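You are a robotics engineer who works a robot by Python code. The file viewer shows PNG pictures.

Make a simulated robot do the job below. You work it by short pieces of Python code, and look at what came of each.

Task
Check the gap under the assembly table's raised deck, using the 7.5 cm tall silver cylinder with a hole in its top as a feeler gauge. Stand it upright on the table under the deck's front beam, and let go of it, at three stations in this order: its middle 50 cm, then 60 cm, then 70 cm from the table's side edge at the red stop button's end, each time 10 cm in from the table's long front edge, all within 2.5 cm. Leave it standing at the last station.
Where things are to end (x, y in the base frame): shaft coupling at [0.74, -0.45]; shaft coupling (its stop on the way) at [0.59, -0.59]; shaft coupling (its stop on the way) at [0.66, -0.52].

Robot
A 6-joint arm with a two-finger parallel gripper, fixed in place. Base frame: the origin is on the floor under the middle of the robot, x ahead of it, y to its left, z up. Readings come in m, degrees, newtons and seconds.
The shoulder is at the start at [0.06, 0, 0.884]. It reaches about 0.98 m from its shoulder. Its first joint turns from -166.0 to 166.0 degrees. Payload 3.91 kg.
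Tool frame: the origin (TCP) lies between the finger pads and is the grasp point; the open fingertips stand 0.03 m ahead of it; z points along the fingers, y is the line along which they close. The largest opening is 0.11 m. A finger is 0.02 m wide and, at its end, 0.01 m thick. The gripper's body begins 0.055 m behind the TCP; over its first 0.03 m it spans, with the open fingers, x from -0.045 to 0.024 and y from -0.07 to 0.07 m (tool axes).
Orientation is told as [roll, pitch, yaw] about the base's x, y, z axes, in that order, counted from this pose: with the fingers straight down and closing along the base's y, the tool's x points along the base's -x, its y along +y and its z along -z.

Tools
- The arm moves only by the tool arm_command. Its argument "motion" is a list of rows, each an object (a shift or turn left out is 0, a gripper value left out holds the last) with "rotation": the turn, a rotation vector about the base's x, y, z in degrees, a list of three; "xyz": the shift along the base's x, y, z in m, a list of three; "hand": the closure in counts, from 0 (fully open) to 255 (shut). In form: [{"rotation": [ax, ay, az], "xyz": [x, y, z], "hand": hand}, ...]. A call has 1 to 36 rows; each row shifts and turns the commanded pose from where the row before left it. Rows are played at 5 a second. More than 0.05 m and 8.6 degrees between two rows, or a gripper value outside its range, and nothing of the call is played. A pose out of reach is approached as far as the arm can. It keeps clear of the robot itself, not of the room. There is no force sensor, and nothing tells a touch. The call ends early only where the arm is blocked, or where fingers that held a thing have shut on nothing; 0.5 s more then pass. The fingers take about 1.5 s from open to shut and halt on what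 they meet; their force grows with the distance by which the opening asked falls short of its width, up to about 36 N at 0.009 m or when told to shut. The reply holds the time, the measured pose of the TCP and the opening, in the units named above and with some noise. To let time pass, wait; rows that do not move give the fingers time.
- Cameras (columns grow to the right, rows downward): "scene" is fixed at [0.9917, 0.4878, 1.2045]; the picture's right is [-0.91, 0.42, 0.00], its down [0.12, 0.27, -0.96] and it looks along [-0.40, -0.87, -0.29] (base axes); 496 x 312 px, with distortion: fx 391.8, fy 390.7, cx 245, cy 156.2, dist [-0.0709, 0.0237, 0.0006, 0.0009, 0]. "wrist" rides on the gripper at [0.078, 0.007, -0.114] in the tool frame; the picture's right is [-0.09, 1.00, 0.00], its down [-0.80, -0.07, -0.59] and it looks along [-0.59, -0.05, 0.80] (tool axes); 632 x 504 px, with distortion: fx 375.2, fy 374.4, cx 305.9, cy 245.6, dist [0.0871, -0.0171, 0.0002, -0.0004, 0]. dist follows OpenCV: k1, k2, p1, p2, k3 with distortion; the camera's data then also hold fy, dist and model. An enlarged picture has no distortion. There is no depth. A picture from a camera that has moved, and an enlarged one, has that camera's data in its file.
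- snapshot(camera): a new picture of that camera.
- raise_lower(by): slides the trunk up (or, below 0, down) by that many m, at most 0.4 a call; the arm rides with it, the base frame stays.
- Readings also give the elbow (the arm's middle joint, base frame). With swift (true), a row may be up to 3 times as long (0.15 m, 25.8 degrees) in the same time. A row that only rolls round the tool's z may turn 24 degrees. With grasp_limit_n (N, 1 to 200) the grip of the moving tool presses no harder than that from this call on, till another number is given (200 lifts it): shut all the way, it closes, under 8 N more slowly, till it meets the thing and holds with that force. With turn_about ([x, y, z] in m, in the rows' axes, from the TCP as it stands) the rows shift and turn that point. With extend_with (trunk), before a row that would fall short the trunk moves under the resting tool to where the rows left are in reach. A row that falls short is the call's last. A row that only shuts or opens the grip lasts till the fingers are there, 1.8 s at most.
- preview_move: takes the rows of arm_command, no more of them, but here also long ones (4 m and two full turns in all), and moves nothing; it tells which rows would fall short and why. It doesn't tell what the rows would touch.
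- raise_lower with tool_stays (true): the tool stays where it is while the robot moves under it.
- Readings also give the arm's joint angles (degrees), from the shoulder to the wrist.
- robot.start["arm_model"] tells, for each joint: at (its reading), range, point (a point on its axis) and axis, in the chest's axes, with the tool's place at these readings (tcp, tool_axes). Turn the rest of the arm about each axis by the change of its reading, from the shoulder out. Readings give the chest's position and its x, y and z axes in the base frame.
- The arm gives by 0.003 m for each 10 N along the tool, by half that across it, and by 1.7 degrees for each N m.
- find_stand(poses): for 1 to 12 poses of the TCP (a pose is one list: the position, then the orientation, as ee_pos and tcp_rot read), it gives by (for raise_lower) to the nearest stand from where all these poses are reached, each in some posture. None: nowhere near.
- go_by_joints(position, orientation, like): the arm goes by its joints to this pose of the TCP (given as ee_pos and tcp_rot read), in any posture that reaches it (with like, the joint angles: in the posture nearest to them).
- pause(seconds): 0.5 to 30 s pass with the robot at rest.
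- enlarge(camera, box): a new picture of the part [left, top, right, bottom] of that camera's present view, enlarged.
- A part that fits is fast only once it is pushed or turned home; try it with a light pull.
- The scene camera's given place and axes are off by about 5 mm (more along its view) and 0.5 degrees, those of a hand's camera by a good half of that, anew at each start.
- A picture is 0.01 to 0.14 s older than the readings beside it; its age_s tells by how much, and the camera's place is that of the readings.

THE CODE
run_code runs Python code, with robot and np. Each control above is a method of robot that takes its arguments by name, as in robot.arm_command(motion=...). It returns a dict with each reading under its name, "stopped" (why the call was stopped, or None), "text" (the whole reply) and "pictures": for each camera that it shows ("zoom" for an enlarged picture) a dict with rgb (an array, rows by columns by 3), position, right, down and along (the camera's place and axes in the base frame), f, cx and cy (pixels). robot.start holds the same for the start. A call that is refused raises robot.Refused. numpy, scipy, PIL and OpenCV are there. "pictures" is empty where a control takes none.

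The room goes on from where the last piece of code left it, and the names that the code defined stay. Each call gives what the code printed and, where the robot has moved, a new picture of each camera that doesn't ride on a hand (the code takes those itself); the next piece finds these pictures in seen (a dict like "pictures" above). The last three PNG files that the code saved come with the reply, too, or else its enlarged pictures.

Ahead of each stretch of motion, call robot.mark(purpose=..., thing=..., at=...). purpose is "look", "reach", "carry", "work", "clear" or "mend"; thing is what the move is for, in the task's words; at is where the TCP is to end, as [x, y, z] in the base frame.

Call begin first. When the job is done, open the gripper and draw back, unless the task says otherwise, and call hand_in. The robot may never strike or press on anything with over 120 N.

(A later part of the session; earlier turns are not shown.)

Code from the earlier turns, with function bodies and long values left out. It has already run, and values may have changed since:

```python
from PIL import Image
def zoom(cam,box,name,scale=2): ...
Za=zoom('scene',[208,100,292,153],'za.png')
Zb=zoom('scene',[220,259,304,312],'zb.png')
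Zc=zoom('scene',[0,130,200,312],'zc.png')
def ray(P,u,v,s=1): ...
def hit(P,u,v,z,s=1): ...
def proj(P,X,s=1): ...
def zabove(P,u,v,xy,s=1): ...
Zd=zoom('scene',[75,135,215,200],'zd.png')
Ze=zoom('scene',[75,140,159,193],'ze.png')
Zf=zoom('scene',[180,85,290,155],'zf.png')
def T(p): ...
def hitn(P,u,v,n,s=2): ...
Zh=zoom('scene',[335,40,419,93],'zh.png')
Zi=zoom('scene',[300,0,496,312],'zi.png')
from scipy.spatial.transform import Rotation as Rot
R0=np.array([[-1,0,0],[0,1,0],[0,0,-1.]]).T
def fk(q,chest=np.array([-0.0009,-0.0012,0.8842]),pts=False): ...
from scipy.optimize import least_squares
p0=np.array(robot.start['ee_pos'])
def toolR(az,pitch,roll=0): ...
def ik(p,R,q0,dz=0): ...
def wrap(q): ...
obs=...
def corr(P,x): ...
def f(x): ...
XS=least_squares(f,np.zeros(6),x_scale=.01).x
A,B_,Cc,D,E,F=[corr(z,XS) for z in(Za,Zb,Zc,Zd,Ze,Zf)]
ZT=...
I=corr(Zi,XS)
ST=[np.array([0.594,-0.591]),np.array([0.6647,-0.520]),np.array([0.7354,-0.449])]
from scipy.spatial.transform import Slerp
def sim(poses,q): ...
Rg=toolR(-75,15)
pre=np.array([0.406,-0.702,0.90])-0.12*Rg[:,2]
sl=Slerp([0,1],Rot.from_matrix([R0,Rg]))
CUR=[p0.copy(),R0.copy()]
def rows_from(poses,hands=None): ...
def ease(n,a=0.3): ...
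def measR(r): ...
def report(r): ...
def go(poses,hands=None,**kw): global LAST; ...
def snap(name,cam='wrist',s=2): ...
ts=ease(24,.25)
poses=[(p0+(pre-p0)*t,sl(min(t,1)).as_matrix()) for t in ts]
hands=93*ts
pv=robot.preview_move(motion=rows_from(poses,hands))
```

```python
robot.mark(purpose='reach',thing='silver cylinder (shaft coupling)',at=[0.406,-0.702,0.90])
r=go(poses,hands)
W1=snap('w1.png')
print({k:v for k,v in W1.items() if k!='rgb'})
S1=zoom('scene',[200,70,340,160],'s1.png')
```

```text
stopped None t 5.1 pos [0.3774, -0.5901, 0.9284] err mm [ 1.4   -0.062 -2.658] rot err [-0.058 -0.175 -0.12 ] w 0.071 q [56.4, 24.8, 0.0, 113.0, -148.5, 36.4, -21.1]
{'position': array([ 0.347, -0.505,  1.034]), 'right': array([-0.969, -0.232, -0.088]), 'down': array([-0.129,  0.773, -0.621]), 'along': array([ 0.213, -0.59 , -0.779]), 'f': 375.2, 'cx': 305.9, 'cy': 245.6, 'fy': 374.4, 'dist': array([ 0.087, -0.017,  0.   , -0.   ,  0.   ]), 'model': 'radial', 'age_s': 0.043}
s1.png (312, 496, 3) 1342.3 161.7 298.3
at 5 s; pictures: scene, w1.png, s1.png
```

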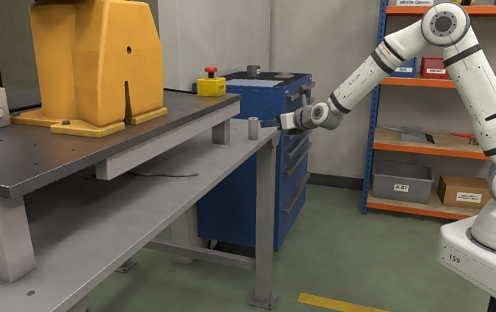

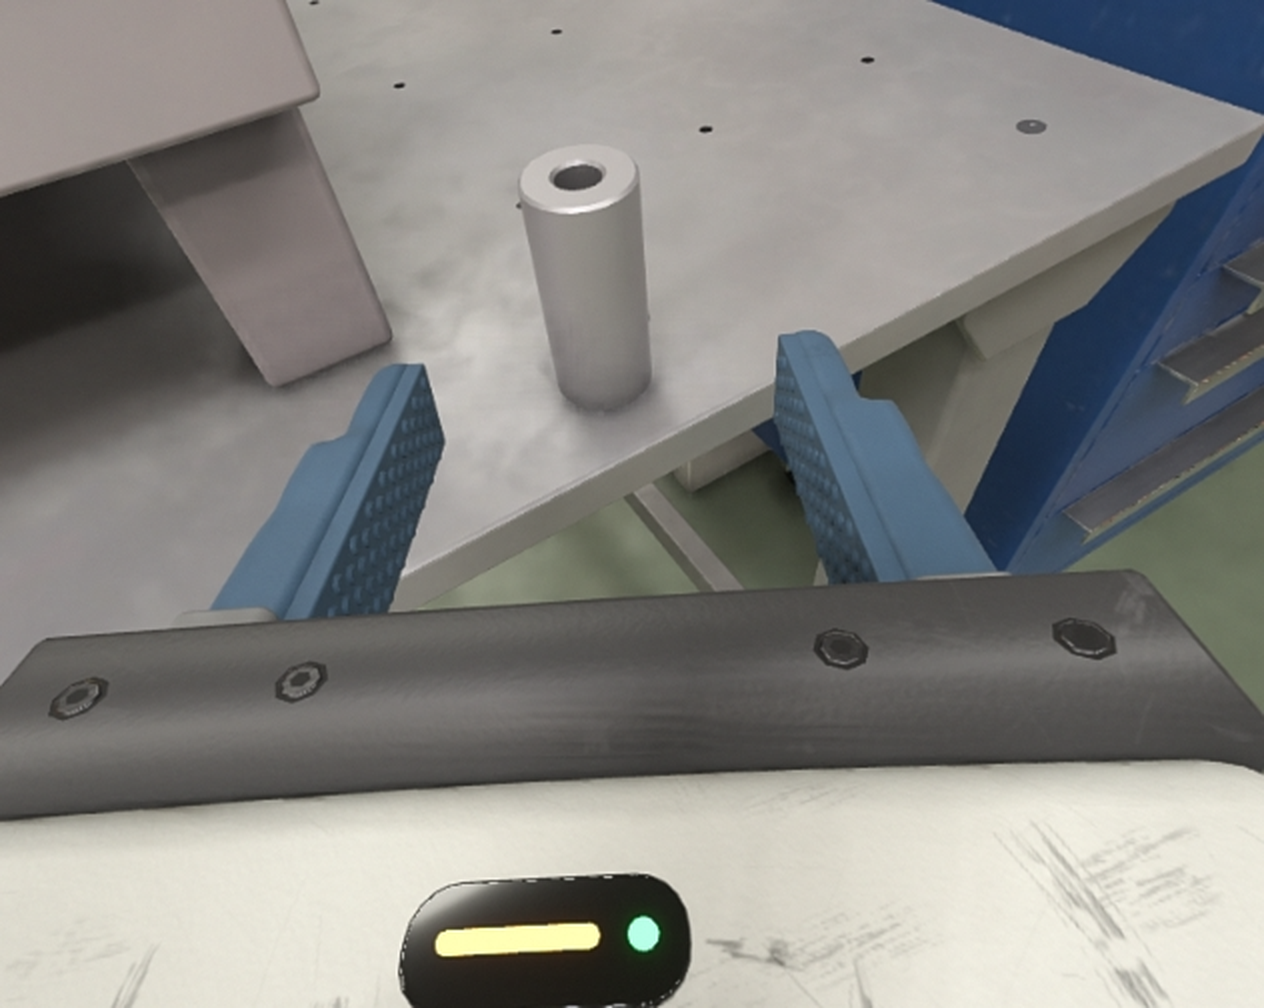

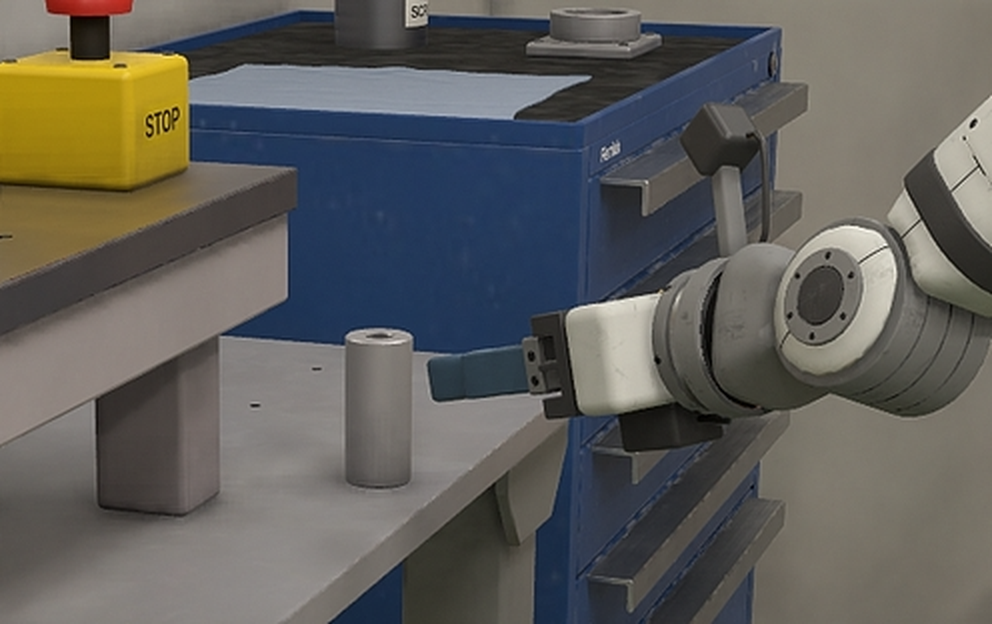

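```python
np.set_printoptions(precision=4)
r1=r;p1=np.array(r['ee_pos']);R1=measR(r)
ftw=[((.01,-.0355,.03),(424,365)),((-.01,-.0355,.03),(445,441)),((.01,.0355,.03),(779,336)),((-.01,.0355,.03),(775,415))]
for a,b in ftw: print(proj(W1,p1+R1@np.array(a),2),b)
fts=[((.01,-.0445,.03),(430,361)),((-.01,-.0445,.03),(436,402))]
for a,b in fts: print(proj(corr(S1,XS),p1+R1@np.array(a),2),b)
M={'cyltop':((578,175),(533,214)),'post1':((391,341),(262,485)),'post2':((273,388),(198,523)),'beam':((319,96),(377,151)),'bolt':((1031,126),(692,291)),'h1':((867,60),(425,271)),'h2':((705,129),(321,333))}
def tri(rs):
    A_=sum(np.eye(3)-np.outer(d,d) for o,d in rs);b=sum((np.eye(3)-np.outer(d,d))@o for o,d in rs);X=np.linalg.solve(A_,b)
    return X,max(np.linalg.norm(np.cross(X-o,d)) for o,d in rs)
X0=[]
for k,(w,a) in M.items():
    X,e=tri([ray(W1,*w,2),ray(A,*a,2)]);print(k,X,round(e,4),T(X));X0.append(X)
def f(x):
    xs,xw,zt,P=x[:6],x[6:12],x[12],x[13:].reshape(-1,3)
    Qa,Qh,Qw,Qs=corr(Za,xs),corr(Zh,xs),corr(W1,xw),corr(S1,xs)
    o=[(proj(Qh,p0+R0@np.array(a),2)[0]-b)/5 for a,b in obs]
    o+=[(proj(Qs,p1+R1@np.array(a),2)[0]-b)/3 for a,b in fts]
    o+=[(proj(Qw,p1+R1@np.array(a),2)[0]-b)/5 for a,b in ftw]
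    for X,(k,(w,a)) in zip(P,M.items()):
        s=3 if k in('post1','post2','beam') else 1.2
        o+=[(proj(Qw,X,2)[0]-w)/s,(proj(Qa,X,2)[0]-a)/s]
        if k=='cyltop':
            o+=[[(X[2]-zt-.075)/.0005],(proj(Qa,[X[0],X[1],zt],2)[0]-(531,460))/2,(proj(Qw,[X[0],X[1],zt],2)[0]-(604,376))/3]
        elif k!='beam': o+=[[(X[2]-zt)/.0005]]
    return np.r_[np.concatenate(o),xs[:3]/np.radians(.4),xs[3:]/.004,xw[:3]/np.radians(.25),xw[3:]/.002]
s=least_squares(f,np.r_[XS,np.zeros(6),.85,np.ravel(X0)],x_scale=.01);x=s.x
print(s.cost,np.degrees(x[:3]),x[3:6],np.degrees(x[6:9]),x[9:12],'zt',x[12]);print(dict(zip(M,x[13:].reshape(-1,3))))
XS2,XW,ZT=x[:6],x[6:12],x[12];PM=dict(zip(M,x[13:].reshape(-1,3)))
A,B_,Cc,D,E,F=[corr(z,XS2) for z in(Za,Zb,Zc,Zd,Ze,Zf)];Qw=corr(W1,XW)
C=hit(A,903,267,ZT,2); e=hit(Cc,200,620,ZT,2);U=(e-C)/np.linalg.norm(e-C); N=np.array([U[1],-U[0],0])
print(C,U,{k:T(v) for k,v in PM.items()})
print('wrist edges',[T(hit(Qw,*p,ZT,2)) for p in[(405,571),(600,471),(770,382),(1000,260),(1260,120),(935,2)]])
print('stations',[T([*p,ZT]) for p in ST])
nb=T(PM['beam'])[1];print('beam near',hitn(E,408,472,nb),'mid',hitn(D,965,32,nb),hitn(D,600,220,nb),hitn(A,2,344,nb))
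print('cable',[T(hit(D,*p,ZT+.004,2)) for p in [(870,354),(740,367),(610,358),(480,362)]])
```

```text
[[438.8633 363.3893]] (424, 365)
[[459.2507 443.1628]] (445, 441)
[[778.9648 335.2197]] (779, 336)
[[774.7595 418.8459]] (775, 415)
[[424.6273 364.9205]] (430, 361)
[[431.3776 407.2003]] (436, 402)
cyltop [ 0.4113 -0.692   0.9273] 0.0001 [0.3066 0.0337 0.0773]
post1 [ 0.4956 -0.6981  0.8541] 0.0007 [0.362  0.0975 0.0041]
post2 [ 0.528  -0.6674  0.8542] 0.0005 [0.4066 0.0987 0.0042]
beam [ 0.4689 -0.6746  0.9536] 0.0 [0.3596 0.062  0.1036]
bolt [ 0.2636 -0.869   0.8537] 0.0003 [0.0771 0.0546 0.0037]
h1 [ 0.3339 -0.9347  0.8538] 0.0001 [0.0804 0.1508 0.0038]
h2 [ 0.4041 -0.8645  0.8539] 0.0002 [0.1797 0.1507 0.0039]
8.270325418867335 [ 0.419   0.0527 -0.3783] [ 0.0029  0.0034 -0.0011] [ 0.0172  0.1817 -0.0433] [-0.0005 -0.0018 -0.0016] zt 0.8498524883769624
{'cyltop': array([ 0.4112, -0.6959,  0.9245]), 'post1': array([ 0.4959, -0.7021,  0.85  ]), 'post2': array([ 0.5286, -0.6711,  0.85  ]), 'beam': array([ 0.4693, -0.6783,  0.9508]), 'bolt': array([ 0.2612, -0.876 ,  0.8499]), 'h1': array([ 0.3324, -0.9421,  0.8498]), 'h2': array([ 0.4035, -0.8706,  0.8499])}
[ 0.1751 -0.8793  0.8499] [ 0.7069  0.7073 -0.    ] {'cyltop': array([0.2966, 0.0373, 0.0747]), 'post1': array([0.3521, 0.1016, 0.0001]), 'post2': array([0.3972, 0.1028, 0.0002]), 'beam': array([0.3501, 0.066 , 0.101 ]), 'bolt': array([0.0633, 0.0586, 0.    ]), 'h1': array([ 0.0668,  0.1556, -0.    ]), 'h2': array([0.1676, 0.1554, 0.0001])}
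wrist edges [array([ 0.3872,  0.001 , -0.    ]), array([ 0.3204,  0.0004, -0.    ]), array([ 0.2521,  0.0003, -0.    ]), array([ 0.1451,  0.0007, -0.    ]), array([ 0.0016,  0.0021, -0.    ]), array([-0.0038,  0.1806, -0.    ])]
stations [array([ 0.5001,  0.0925, -0.    ]), array([ 0.6003,  0.0923, -0.    ]), array([ 0.7005,  0.0921, -0.    ])]
beam near [1.016 0.066 0.1  ] mid [0.5767 0.066  0.1007] [0.8479 0.066  0.1002] [0.5984 0.066  0.1008]
cable [array([0.6919, 0.054 , 0.004 ]), array([0.7213, 0.0924, 0.004 ]), array([0.7299, 0.1422, 0.004 ]), array([0.7505, 0.1848, 0.004 ])]
at 5 s; pictures: none, as the robot has not moved
```

```python
CUR[0]=p1.copy()
G=np.array([0.4112,-0.6955,0.900])
robot.mark(purpose='reach',thing='silver cylinder (shaft coupling)',at=G.tolist())
a=CUR[0].copy()
r=go([(a+(G-a)*t,Rg) for t in ease(9,.4)])
r2=r
W2=snap('w2.png')
S2=zoom('scene',[208,90,318,160],'s2.png')
```

```text
stopped None t 7.4 pos [0.41, -0.6937, 0.8995] err mm [-1.2  1.8 -0.5] rot err [-0.0576 -0.175  -0.1203] w 0.071 q [59.3, 39.4, 0.0, 92.0, -148.1, 29.8, -24.0]
s2.png (312, 496, 3) 1730.8 168.1 294.5
at 7 s; pictures: scene, w2.png, s2.png
```

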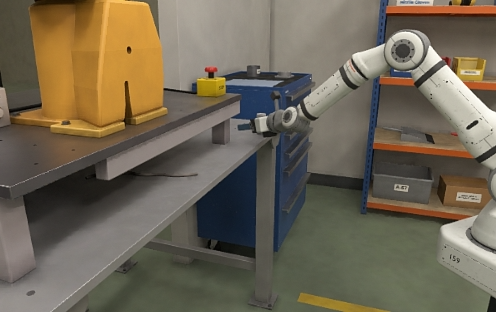

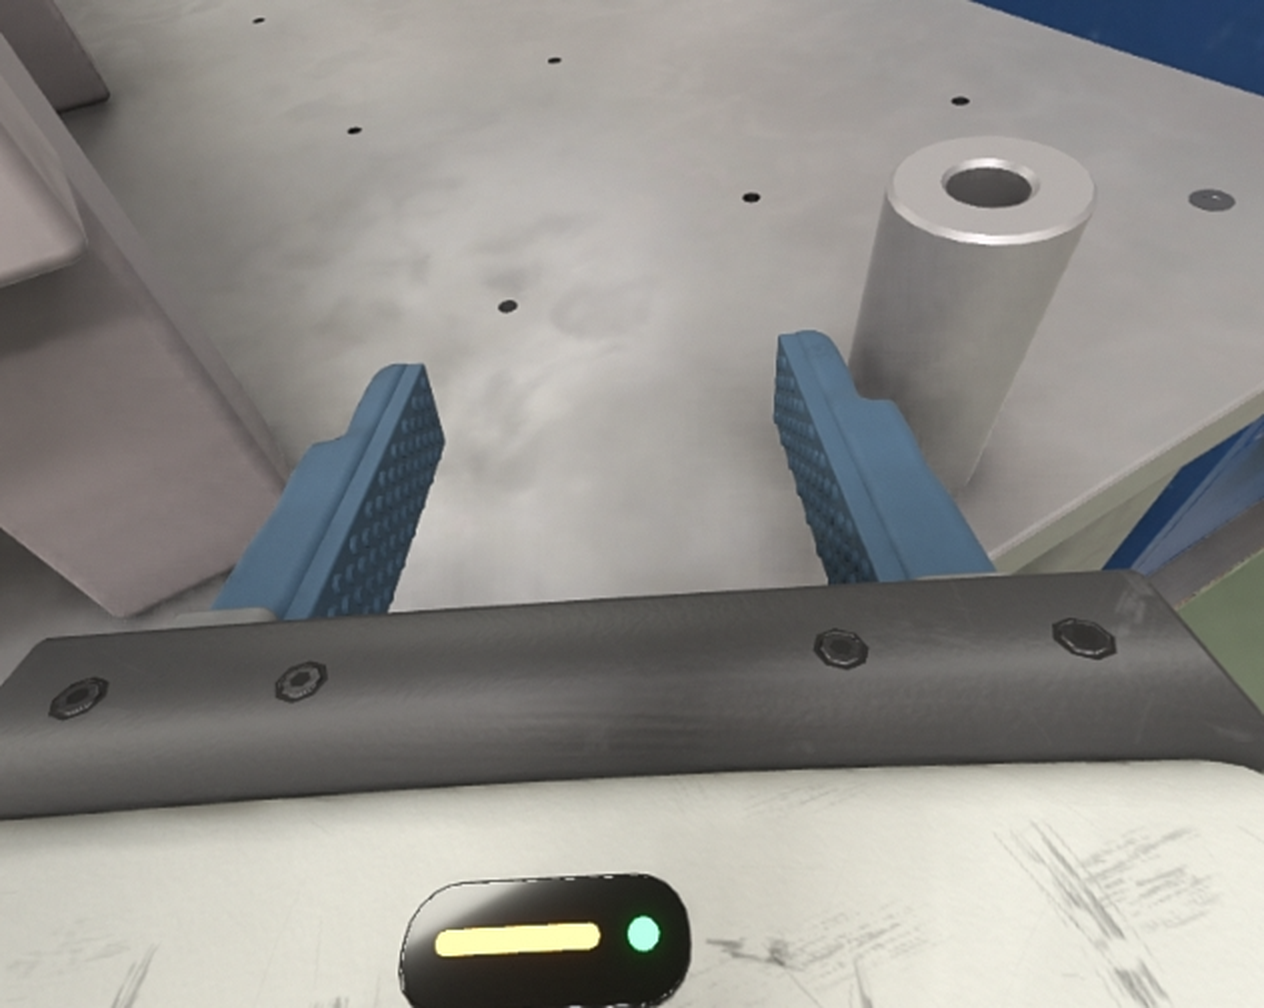

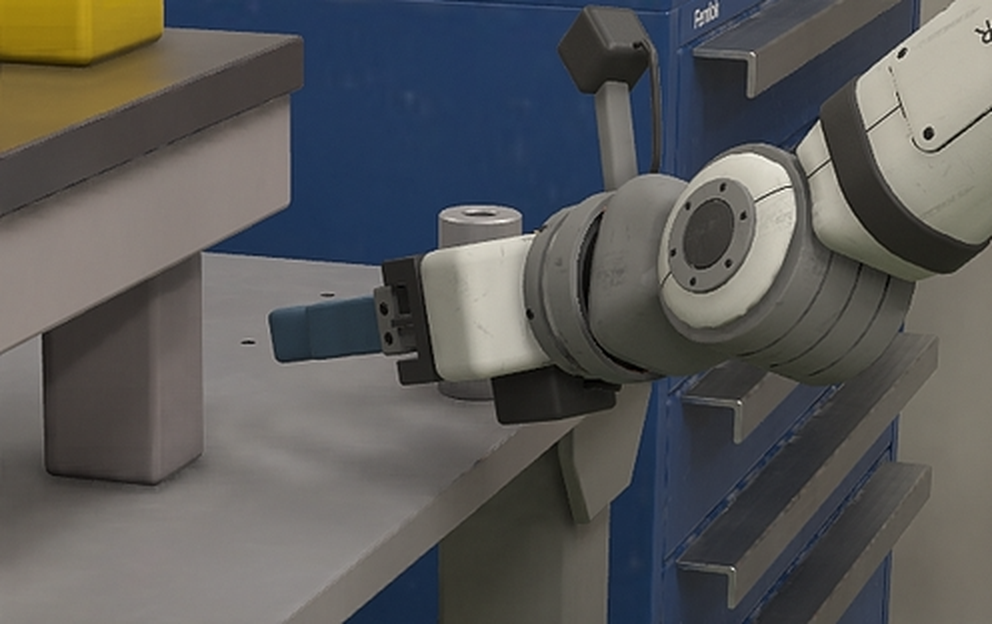

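```python
Q2=corr(W2,XW);QS2=corr(S2,XS2)
print('check fixed marks',proj(Q2,PM['bolt'],2),(1211,200),proj(Q2,PM['h1'],2),(960,101),proj(Q2,PM['h2'],2),(751,197))
X,e=tri([ray(Q2,990,183,2),ray(QS2,480,213,2)]);print('tri',X,e,T(X),'plane',hit(Q2,990,183,ZT+.075,2))
p2=np.array(r2['ee_pos']);R2=measR(r2);print('tool',R2.T@(np.array([X[0],X[1],.9])-p2))
W2b=snap('w2b.png')
S2b=zoom('scene',[208,90,318,160],'s2b.png')
```

```text
check fixed marks [[1210.396   193.6992]] (1211, 200) [[959.9358  96.6319]] (960, 101) [[751.6865 191.9688]] (751, 197)
tri [ 0.3518 -0.7496  0.9247] 0.0009308756046691334 [0.2166 0.0333 0.0748] plane [ 0.3514 -0.7479  0.9249]
tool [0.0107 0.0706 0.0376]
s2b.png (312, 496, 3) 1730.8 168.1 294.5
at 7 s; pictures: w2b.png, s2b.png
```

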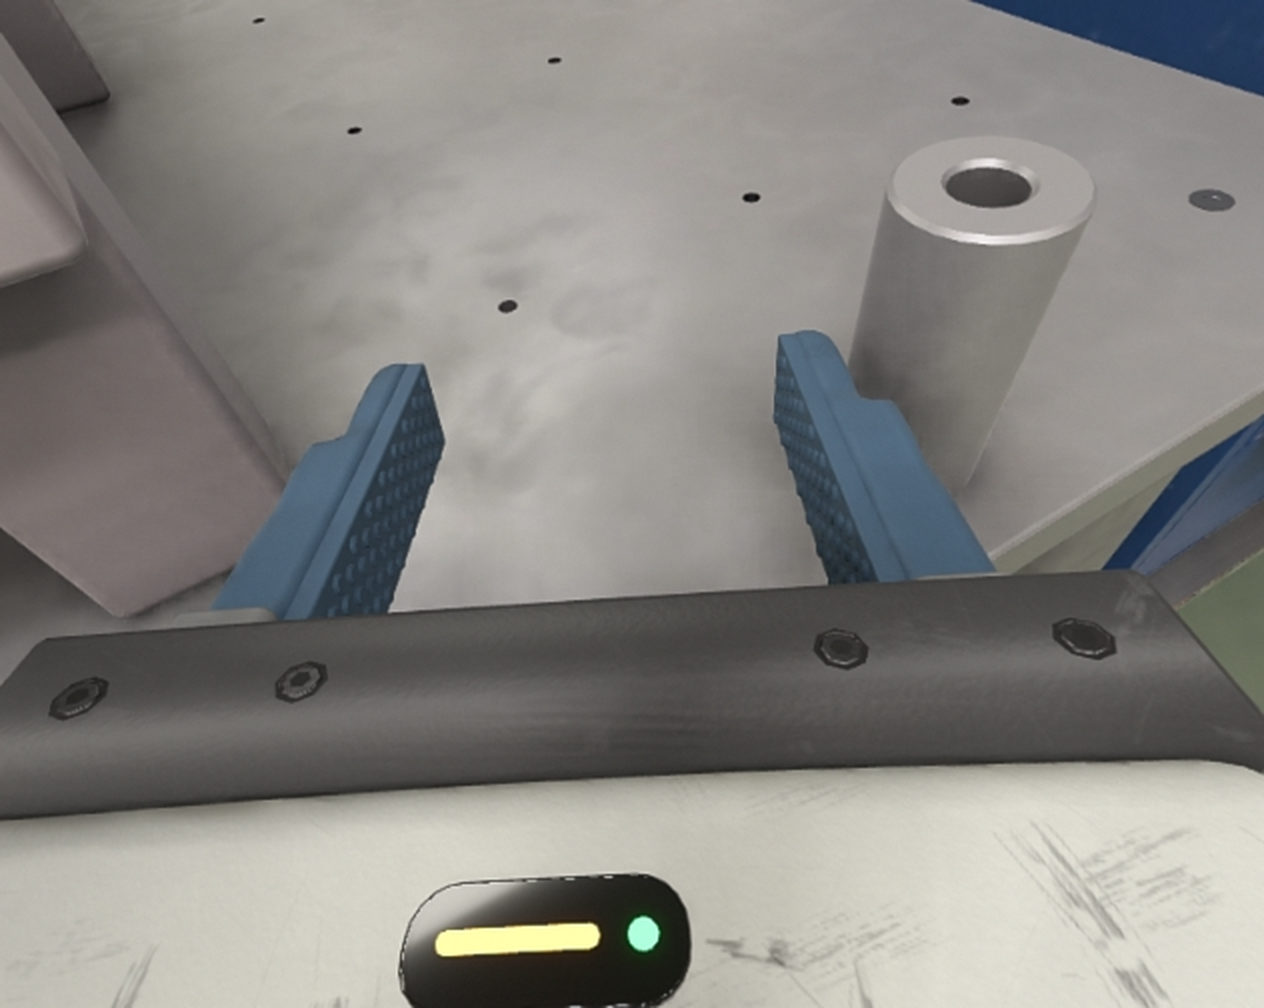

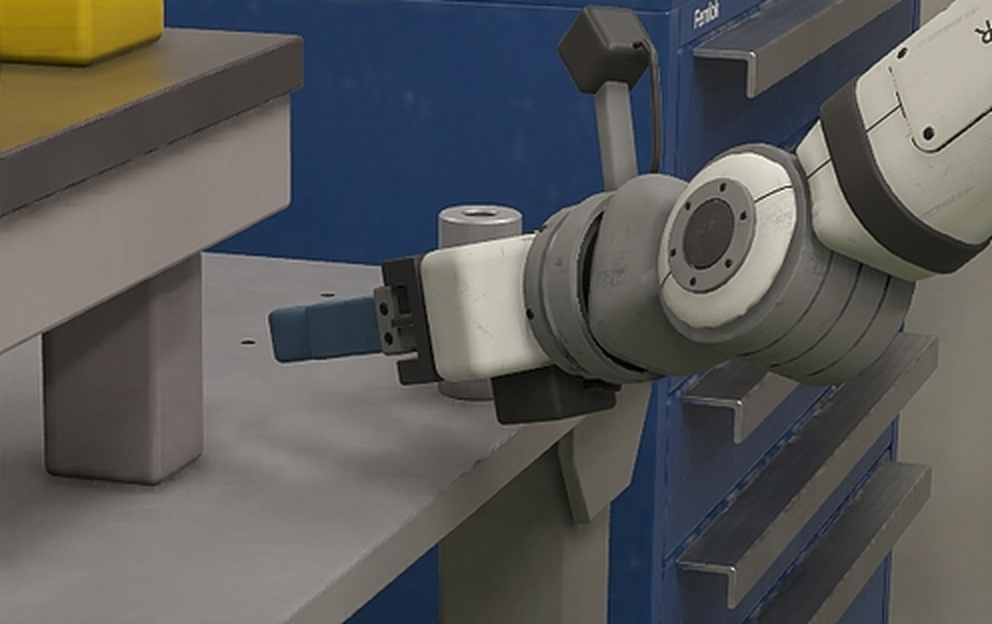

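```python
from scipy.special import comb
def bez(ctrl,ts):
    ctrl=np.array(ctrl,float);n=len(ctrl)-1;s=np.linspace(0,1,400)
    P=sum(comb(n,i)*(s**i*(1-s)**(n-i))[:,None]*ctrl[i] for i in range(n+1))
    L=np.r_[0,np.cumsum(np.linalg.norm(np.diff(P[:,:3],axis=0),axis=1))];L/=L[-1]
    return np.stack([np.interp(ts,L,P[:,k]) for k in range(P.shape[1])],1)
CY=np.array([0.3517,-0.7490,0.900])
fw=np.array([np.cos(np.radians(-75)),np.sin(np.radians(-75)),0]);rt=Rg[:,1]
AZ=-82;fw2=np.array([np.cos(np.radians(AZ)),np.sin(np.radians(AZ)),0])
a=p2.copy()
ctrl=[a,a-0.065*fw-0.008*rt,CY-0.125*fw2+0.004*rt,CY-0.075*fw2,CY]
def fingerclear(p,R,w,cy):
    pts=[(x,s*y,z) for s in(-1,1) for x in(-.01,.01) for z in np.linspace(-.055,.03,30) for y in np.linspace(w/2,w/2+(.01 if z>.005 else .016),4)]
    W=p+np.array(pts)@R.T
    return np.linalg.norm(W[:,:2]-cy[:2],axis=1).min()-.017
def mk(ts):
    P=bez(ctrl,ts);return [(p,toolR(-75+(AZ+75)*np.clip((t-.1)/.55,0,1),15)) for p,t in zip(P,ts)]
ps=mk(np.linspace(0,1,25))
qs=sim(ps,r2['joint angles'])
for (p,R),q in zip(ps,qs): print(round((p-a)@fw,3),round((p-a)@rt,3),round(fingerclear(p,R,.071,CY),4),q.round(0))
```

```text
0.0 0.0 0.009 [  59.   39.    0.   92. -148.   30.  -24.]
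-0.008 -0.001 0.0124 [  59.   38.    0.   94. -148.   31.  -24.]
-0.015 -0.0 0.0166 [  59.   38.    0.   96. -149.   31.  -23.]
-0.023 0.001 0.0214 [  58.   37.    0.   97. -148.   32.  -23.]
-0.03 0.003 0.0265 [  58.   36.    0.   99. -148.   33.  -23.]
-0.037 0.006 0.0317 [  58.   35.    0.  100. -147.   34.  -23.]
-0.044 0.009 0.0369 [  58.   34.    0.  102. -147.   35.  -23.]
-0.049 0.015 0.0417 [  58.   34.    0.  103. -147.   35.  -23.]
-0.054 0.021 0.046 [  59.   33.    0.  104. -147.   36.  -23.]
-0.056 0.028 0.0487 [  59.   33.    0.  105. -147.   36.  -22.]
-0.057 0.035 0.0489 [  60.   33.    0.  105. -147.   36.  -22.]
-0.054 0.042 0.0472 [  60.   33.    0.  105. -147.   36.  -22.]
-0.049 0.048 0.044 [  61.   33.    0.  104. -147.   36.  -22.]
-0.043 0.053 0.04 [  61.   34.    0.  103. -147.   35.  -23.]
-0.036 0.056 0.0357 [  62.   34.    0.  102. -146.   35.  -24.]
-0.029 0.059 0.0315 [  62.   35.    0.  100. -145.   35.  -25.]
-0.022 0.061 0.0274 [  62.   36.    0.   99. -144.   34.  -25.]
-0.014 0.063 0.0236 [  63.   37.    0.   97. -144.   33.  -26.]
-0.007 0.064 0.0206 [  63.   37.    0.   96. -144.   33.  -26.]
0.001 0.066 0.0188 [  63.   38.    0.   94. -144.   32.  -27.]
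0.008 0.067 0.0184 [  63.   39.    0.   93. -143.   31.  -27.]
0.016 0.068 0.0185 [  64.   40.    0.   91. -143.   30.  -28.]
0.023 0.069 0.0185 [  64.   41.    0.   89. -143.   30.  -29.]
0.031 0.07 0.0185 [  64.   42.    0.   88. -142.   29.  -29.]
0.038 0.071 0.0185 [  64.   43.    0.   86. -142.   28.  -30.]
at 7 s; pictures: none, as the robot has not moved
```

```python
ctrl=[a,a-0.045*fw-0.006*rt,CY-0.105*fw2+0.004*rt,CY-0.065*fw2,CY]
cl=[fingerclear(p,R,.071,CY) for p,R in mk(np.linspace(0,1,25))];print(np.round(cl,3))
assert min(cl[3:])>.015
CUR[0]=p2.copy()
robot.mark(purpose='mend',thing='silver cylinder (shaft coupling)',at=CY.tolist())
r3=go(mk(ease(14,.3)))
W3=snap('w3.png')
S3=zoom('scene',[208,90,318,160],'s3.png')
```

```text
[0.009 0.012 0.014 0.017 0.021 0.024 0.027 0.03  0.032 0.033 0.034 0.033 0.031 0.029 0.027 0.024 0.022 0.02  0.019 0.018 0.018 0.019 0.018 0.018 0.019]
stopped None t 10.5 pos [0.3505, -0.7496, 0.9017] err mm [-1.2 -0.6  1.7] rot err [ 0.0105 -0.0769 -0.2102] w 0.071 q [64.5, 42.7, 0.0, 85.3, -141.3, 27.8, -30.6]
s3.png (312, 496, 3) 1730.8 168.1 294.5
at 11 s; pictures: scene, w3.png, s3.png
```

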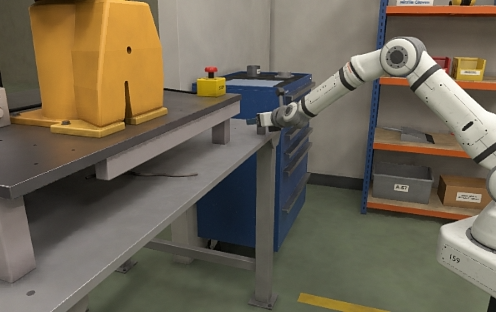

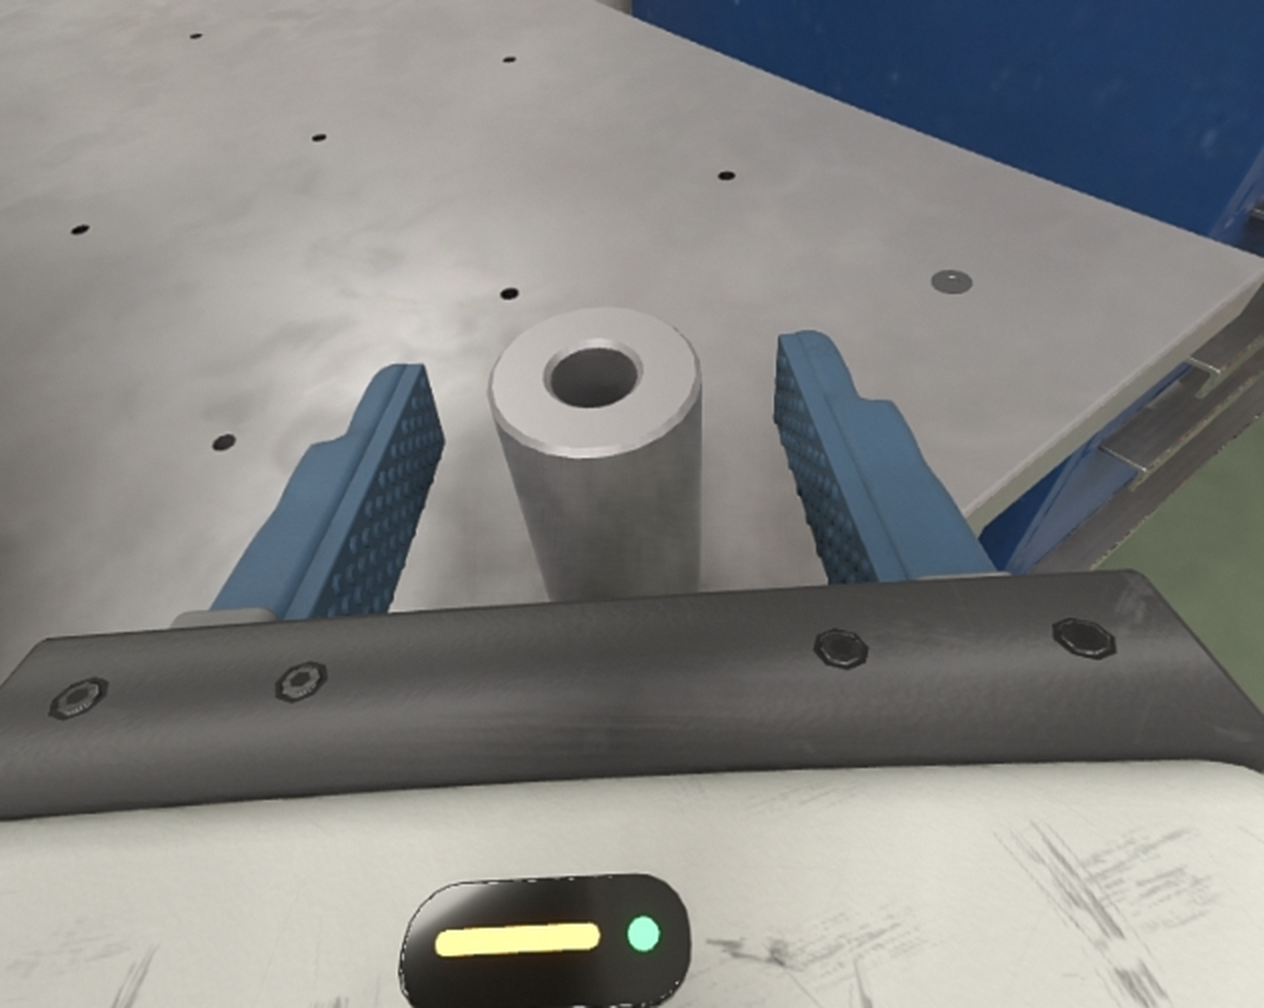

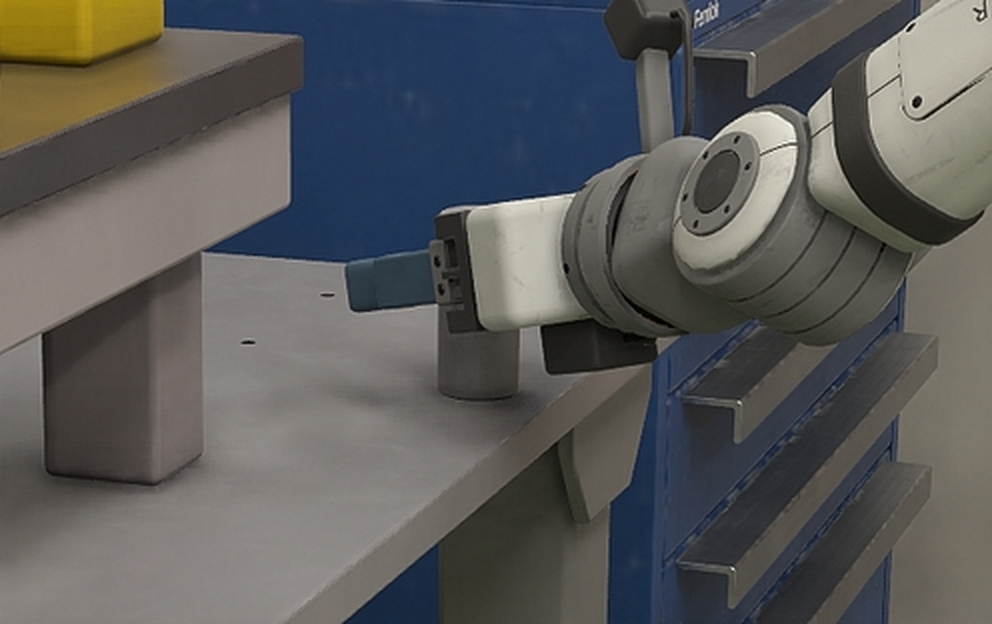

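```python
Q3=corr(W3,XW);p3=np.array(r3['ee_pos']);R3=measR(r3)
X=hit(Q3,594,374,ZT+.075,2);off=R3.T@(np.array([X[0],X[1],p3[2]])-p3);print(X,off)
assert abs(off[1])<.004
robot.mark(purpose='reach',thing='silver cylinder (shaft coupling)',at=CY.tolist())
r4=robot.arm_command(motion=[{'hand':255}]);report(r4)
W4=snap('w4.png')
```

```text
[ 0.3525 -0.7499  0.9249] [ 0.0001 -0.0019  0.0005]
stopped None t 11.7 pos [0.3505, -0.7496, 0.9013] err mm [-1.2 -0.6  1.3] rot err [-0.1945 -0.0531 -0.0034] w 0.033 q [64.5, 42.8, 0.0, 85.2, -141.3, 27.9, -30.6]
at 12 s; pictures: scene, w4.png
```

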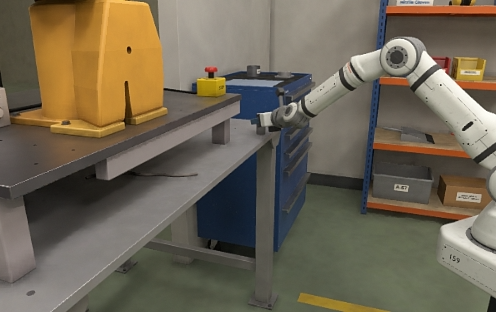

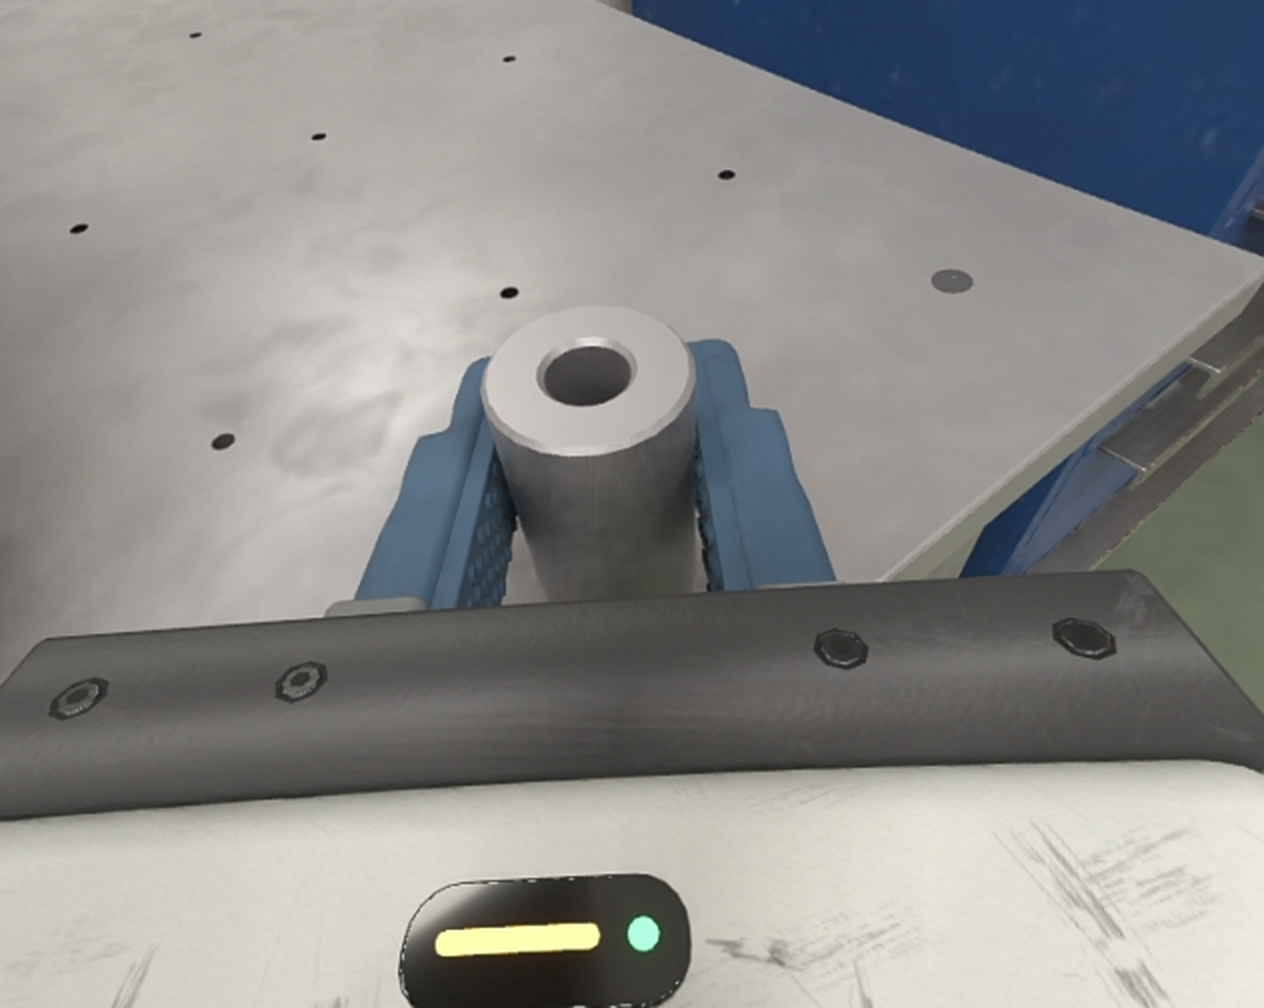

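```python
p4=np.array(r4['ee_pos']);H0=p4[2]-ZT
def Wd(u,n,h): return C+u*U+n*N+np.array([0,0,h])
def boxpts(xr,yr,zr,k=7): return np.array([(x,y,z) for x in np.linspace(*xr,k) for y in np.linspace(*yr,k) for z in np.linspace(*zr,k)])
OB={'beam':((.35,1.016),(.066,.098),(.100,.145)),'deck':((.35,1.22),(.060,.6),(.143,.165)),'post':((.35,.398),(.10,.15),(0,.145))}
def dbox(P,b):
    b=np.array(b);return np.linalg.norm(np.maximum(0,np.maximum(b[:,0]-P,P-b[:,1])),axis=1).min()
def TT(W): W=W-C;return np.stack([W@U,W@N,W[:,2]],1)
def clear(p,R,w=.034):
    parts={'body':boxpts((-.045,.024),(-.065,.065),(-.1,-.055)),'cam':boxpts((.06,.105),(-.012,.025),(-.145,-.105)),'fing':boxpts((-.011,.011),(-w/2-.016,w/2+.016),(-.055,.03))}
    Wp={k:TT(p+v@R.T) for k,v in parts.items()}
    Wp['cyl']=TT(p+np.array([(.017*np.cos(a),.017*np.sin(a),z) for a in np.linspace(0,6.28,24) for z in(-H0,.075-H0)]))
    return {k:round(float(min(dbox(v,b) for b in OB.values())),3) for k,v in Wp.items()}
t4=T(p4);print(t4)
def path1(ts):
    P=bez([[t4[0],t4[1],0],[.35,.028,0],[.45,.025,0],[.495,.03,0],[.5,.095,0]],ts)
    out=[]
    for (u,n,_),t in zip(P,ts):
        h=H0+np.interp(t,[0,.01,.04,.1,.65,.85,1],[0,.005,.011,.014,.014,.009,.008])
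        out.append((Wd(u,n,h),toolR(np.interp(t,[0,.8,1],[-82,-59,-55.5]),15)))
    return out
ps=path1(ease(18,.3));qs=sim(ps,r4['joint angles'])
for (p,R),q in zip(ps,qs): print(T(p).round(3),clear(p,R),q.round(0))
CUR[0]=p4.copy()
print(robot.preview_move(motion=rows_from(ps))['text'])
```

```text
[0.2158 0.0324 0.0514]
[0.219 0.032 0.057] {'body': 0.06, 'cam': 0.112, 'fing': 0.094, 'cyl': 0.12} [  64.   42.    0.   86. -141.   28.  -31.]
[0.229 0.032 0.062] {'body': 0.053, 'cam': 0.108, 'fing': 0.087, 'cyl': 0.11} [  64.   41.    0.   87. -142.   27.  -31.]
[0.244 0.031 0.065] {'body': 0.045, 'cam': 0.102, 'fing': 0.076, 'cyl': 0.096} [  63.   40.    0.   88. -143.   27.  -29.]
[0.263 0.031 0.065] {'body': 0.04, 'cam': 0.096, 'fing': 0.062, 'cyl': 0.078} [  62.   39.    0.   90. -145.   28.  -28.]
[0.285 0.03  0.065] {'body': 0.043, 'cam': 0.093, 'fing': 0.047, 'cyl': 0.059} [  60.   38.    0.   92. -147.   28.  -26.]
[0.307 0.03  0.065] {'body': 0.046, 'cam': 0.094, 'fing': 0.034, 'cyl': 0.041} [  59.   37.    0.   94. -149.   29.  -24.]
[0.33  0.029 0.065] {'body': 0.049, 'cam': 0.096, 'fing': 0.028, 'cyl': 0.027} [  57.   36.    0.   95. -150.   29.  -22.]
[0.352 0.029 0.065] {'body': 0.053, 'cam': 0.098, 'fing': 0.028, 'cyl': 0.023} [  56.   35.    0.   97. -152.   30.  -21.]
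[0.375 0.029 0.065] {'body': 0.055, 'cam': 0.099, 'fing': 0.029, 'cyl': 0.023} [  54.   35.    0.   98. -153.   30.  -20.]
[0.398 0.03  0.065] {'body': 0.057, 'cam': 0.1, 'fing': 0.029, 'cyl': 0.022} [  52.   34.    0.   99. -154.   30.  -19.]
[0.42  0.031 0.065] {'body': 0.058, 'cam': 0.099, 'fing': 0.029, 'cyl': 0.021} [  51.   34.    0.   99. -155.   30.  -18.]
[0.443 0.035 0.064] {'body': 0.058, 'cam': 0.097, 'fing': 0.03, 'cyl': 0.019} [  49.   34.    0.  100. -156.   30.  -18.]
[0.464 0.041 0.062] {'body': 0.054, 'cam': 0.092, 'fing': 0.03, 'cyl': 0.016} [  48.   35.    0.   99. -157.   30.  -17.]
[0.483 0.052 0.06 ] {'body': 0.045, 'cam': 0.081, 'fing': 0.029, 'cyl': 0.016} [  46.   36.    0.   97. -156.   30.  -18.]
[0.494 0.068 0.06 ] {'body': 0.03, 'cam': 0.066, 'fing': 0.026, 'cyl': 0.016} [  45.   38.    0.   94. -156.   28.  -19.]
[0.498 0.082 0.06 ] {'body': 0.017, 'cam': 0.053, 'fing': 0.023, 'cyl': 0.017} [  45.   39.    0.   91. -156.   27.  -19.]
[0.5   0.092 0.06 ] {'body': 0.009, 'cam': 0.044, 'fing': 0.02, 'cyl': 0.017} [  45.   40.    0.   88. -156.   25.  -19.]
[0.5   0.095 0.059] {'body': 0.006, 'cam': 0.041, 'fing': 0.019, 'cyl': 0.017} [  45.   41.    0.   88. -156.   25.  -19.]
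every row is in reach
at 12 s; pictures: scene
```

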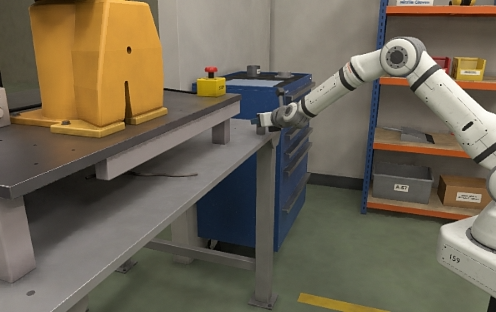

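```python
tgt=Wd(.5,.095,H0)
robot.mark(purpose='carry',thing='silver cylinder (shaft coupling) to the 50 cm station',at=tgt.tolist())
r5=go(ps)
W5=snap('w5.png')
pm=np.array(r5['ee_pos'])
d=np.abs(W5['rgb'][200:290,215:390].astype(float)-W4['rgb'][200:290,215:390]).mean();print(d)
S5=zoom('scene',[160,115,270,185],'s5.png')
```

```text
stopped None t 15.6 pos [0.5979, -0.5946, 0.909] err mm [ 2.1672 -1.7684 -0.3   ] rot err [ 0.2824 -0.0604 -0.0276] w 0.033 q [45.5, 41.0, 0.0, 87.1, -156.1, 24.6, -19.1]
32.501777777777775
s5.png (312, 496, 3) 1732.8 381.5 183.4
at 16 s; pictures: scene, w5.png, s5.png
```

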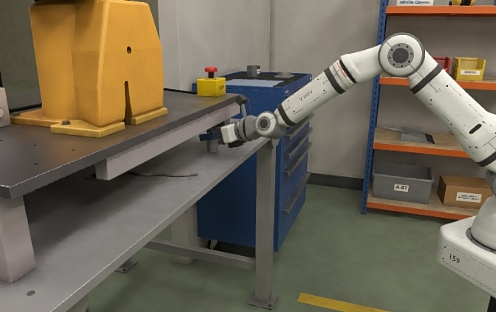

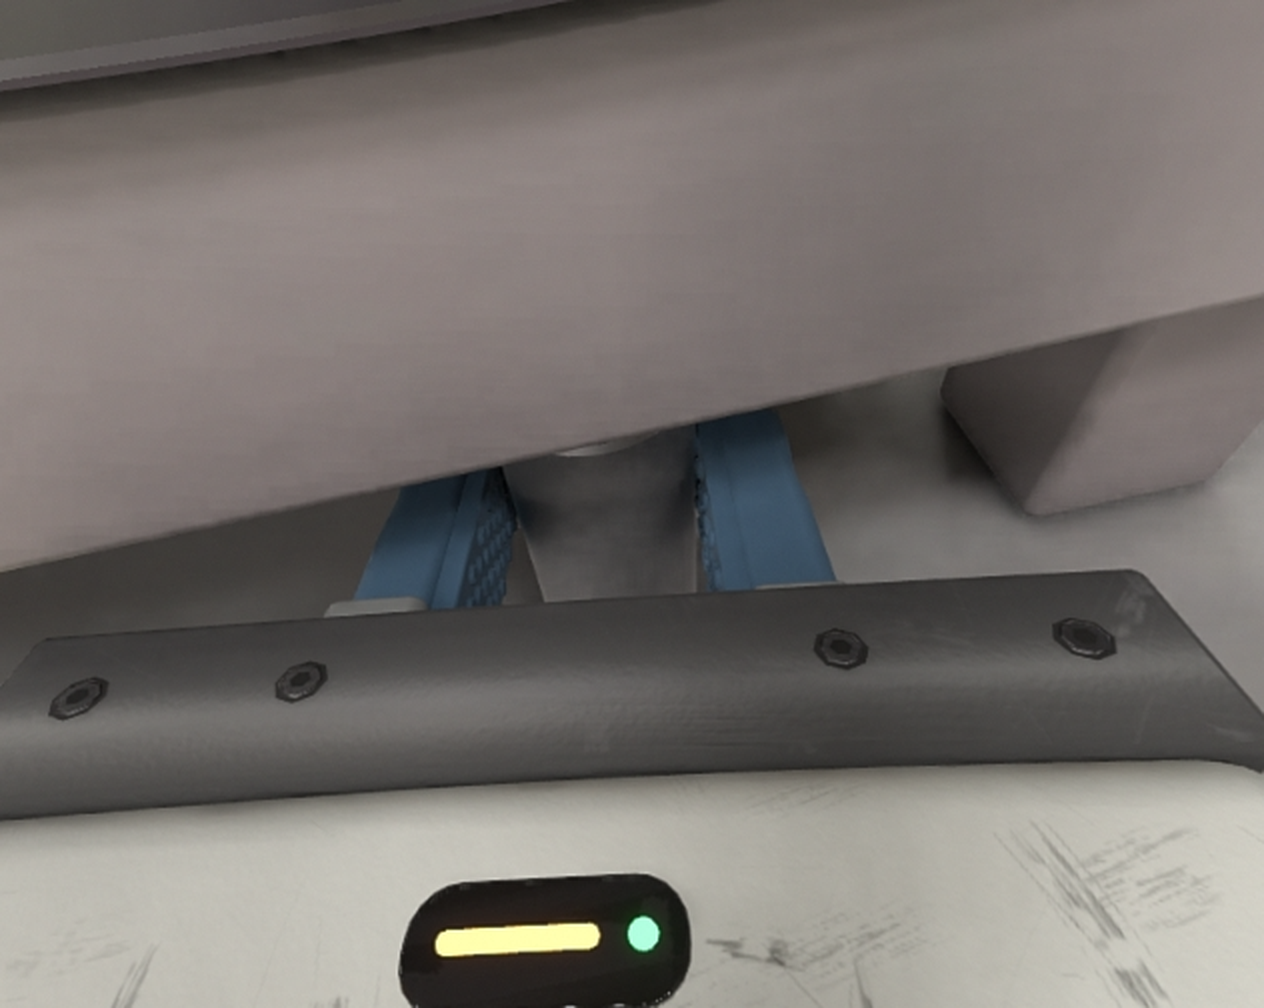

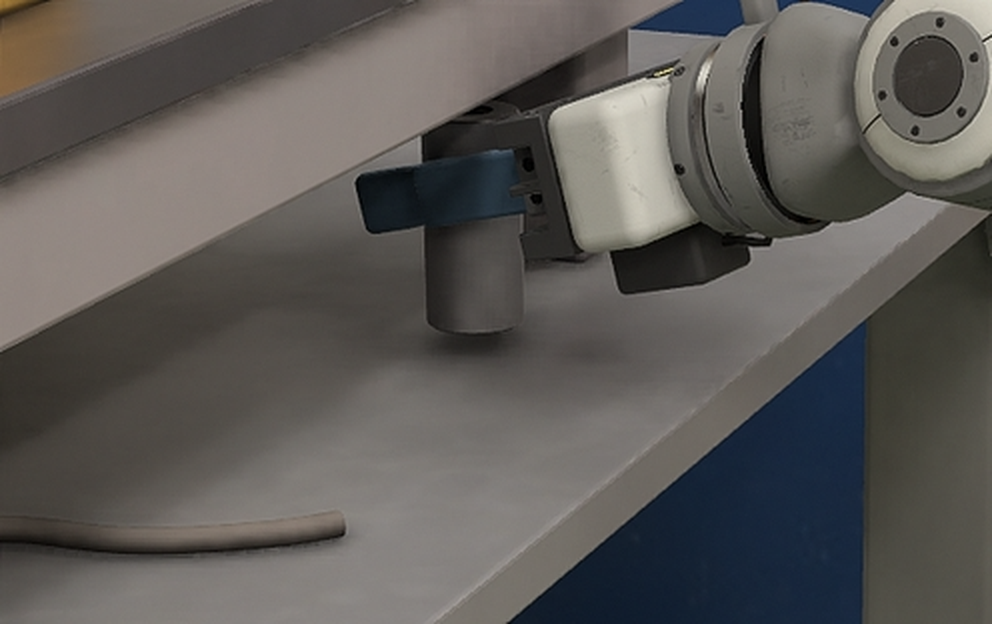

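```python
def lower(tgt):
    a=np.array(LAST['ee_pos']);CUR[0]=a.copy();R=CUR[1].copy()
    t=tgt-np.array([0,0,.0005])
    ps=[(a+(t-a)*np.array([s,s,z]),R) for s,z in[(.7,.45),(1,.82),(1,1)]]
    return go(ps)
r6=lower(tgt)
if r6['ee_pos'][2]<ZT+H0+.0015:
    robot.mark(purpose='clear',thing='silver cylinder (shaft coupling) at the 50 cm station',at=tgt.tolist())
    r7=robot.arm_command(motion=[{'hand':85},{},{},{},{}]);report(r7)
W7=snap('w7.png')
S7=zoom('scene',[160,115,270,185],'s7.png')
```

```text
stopped None t 16.4 pos [0.5953, -0.5931, 0.9011] err mm [-0.4328 -0.2684  0.3   ] rot err [ 0.1848 -0.0943 -0.024 ] w 0.033 q [45.4, 41.3, 0.0, 87.9, -157.0, 25.7, -18.1]
stopped None t 18.2 pos [0.5953, -0.5931, 0.9009] err mm [-0.4328 -0.2684  0.1   ] rot err [ 0.1847 -0.0944 -0.124 ] w 0.0731 q [45.4, 41.4, 0.0, 87.9, -157.0, 25.7, -18.1]
s7.png (312, 496, 3) 1732.8 381.5 183.4
at 18 s; pictures: scene, w7.png, s7.png
```

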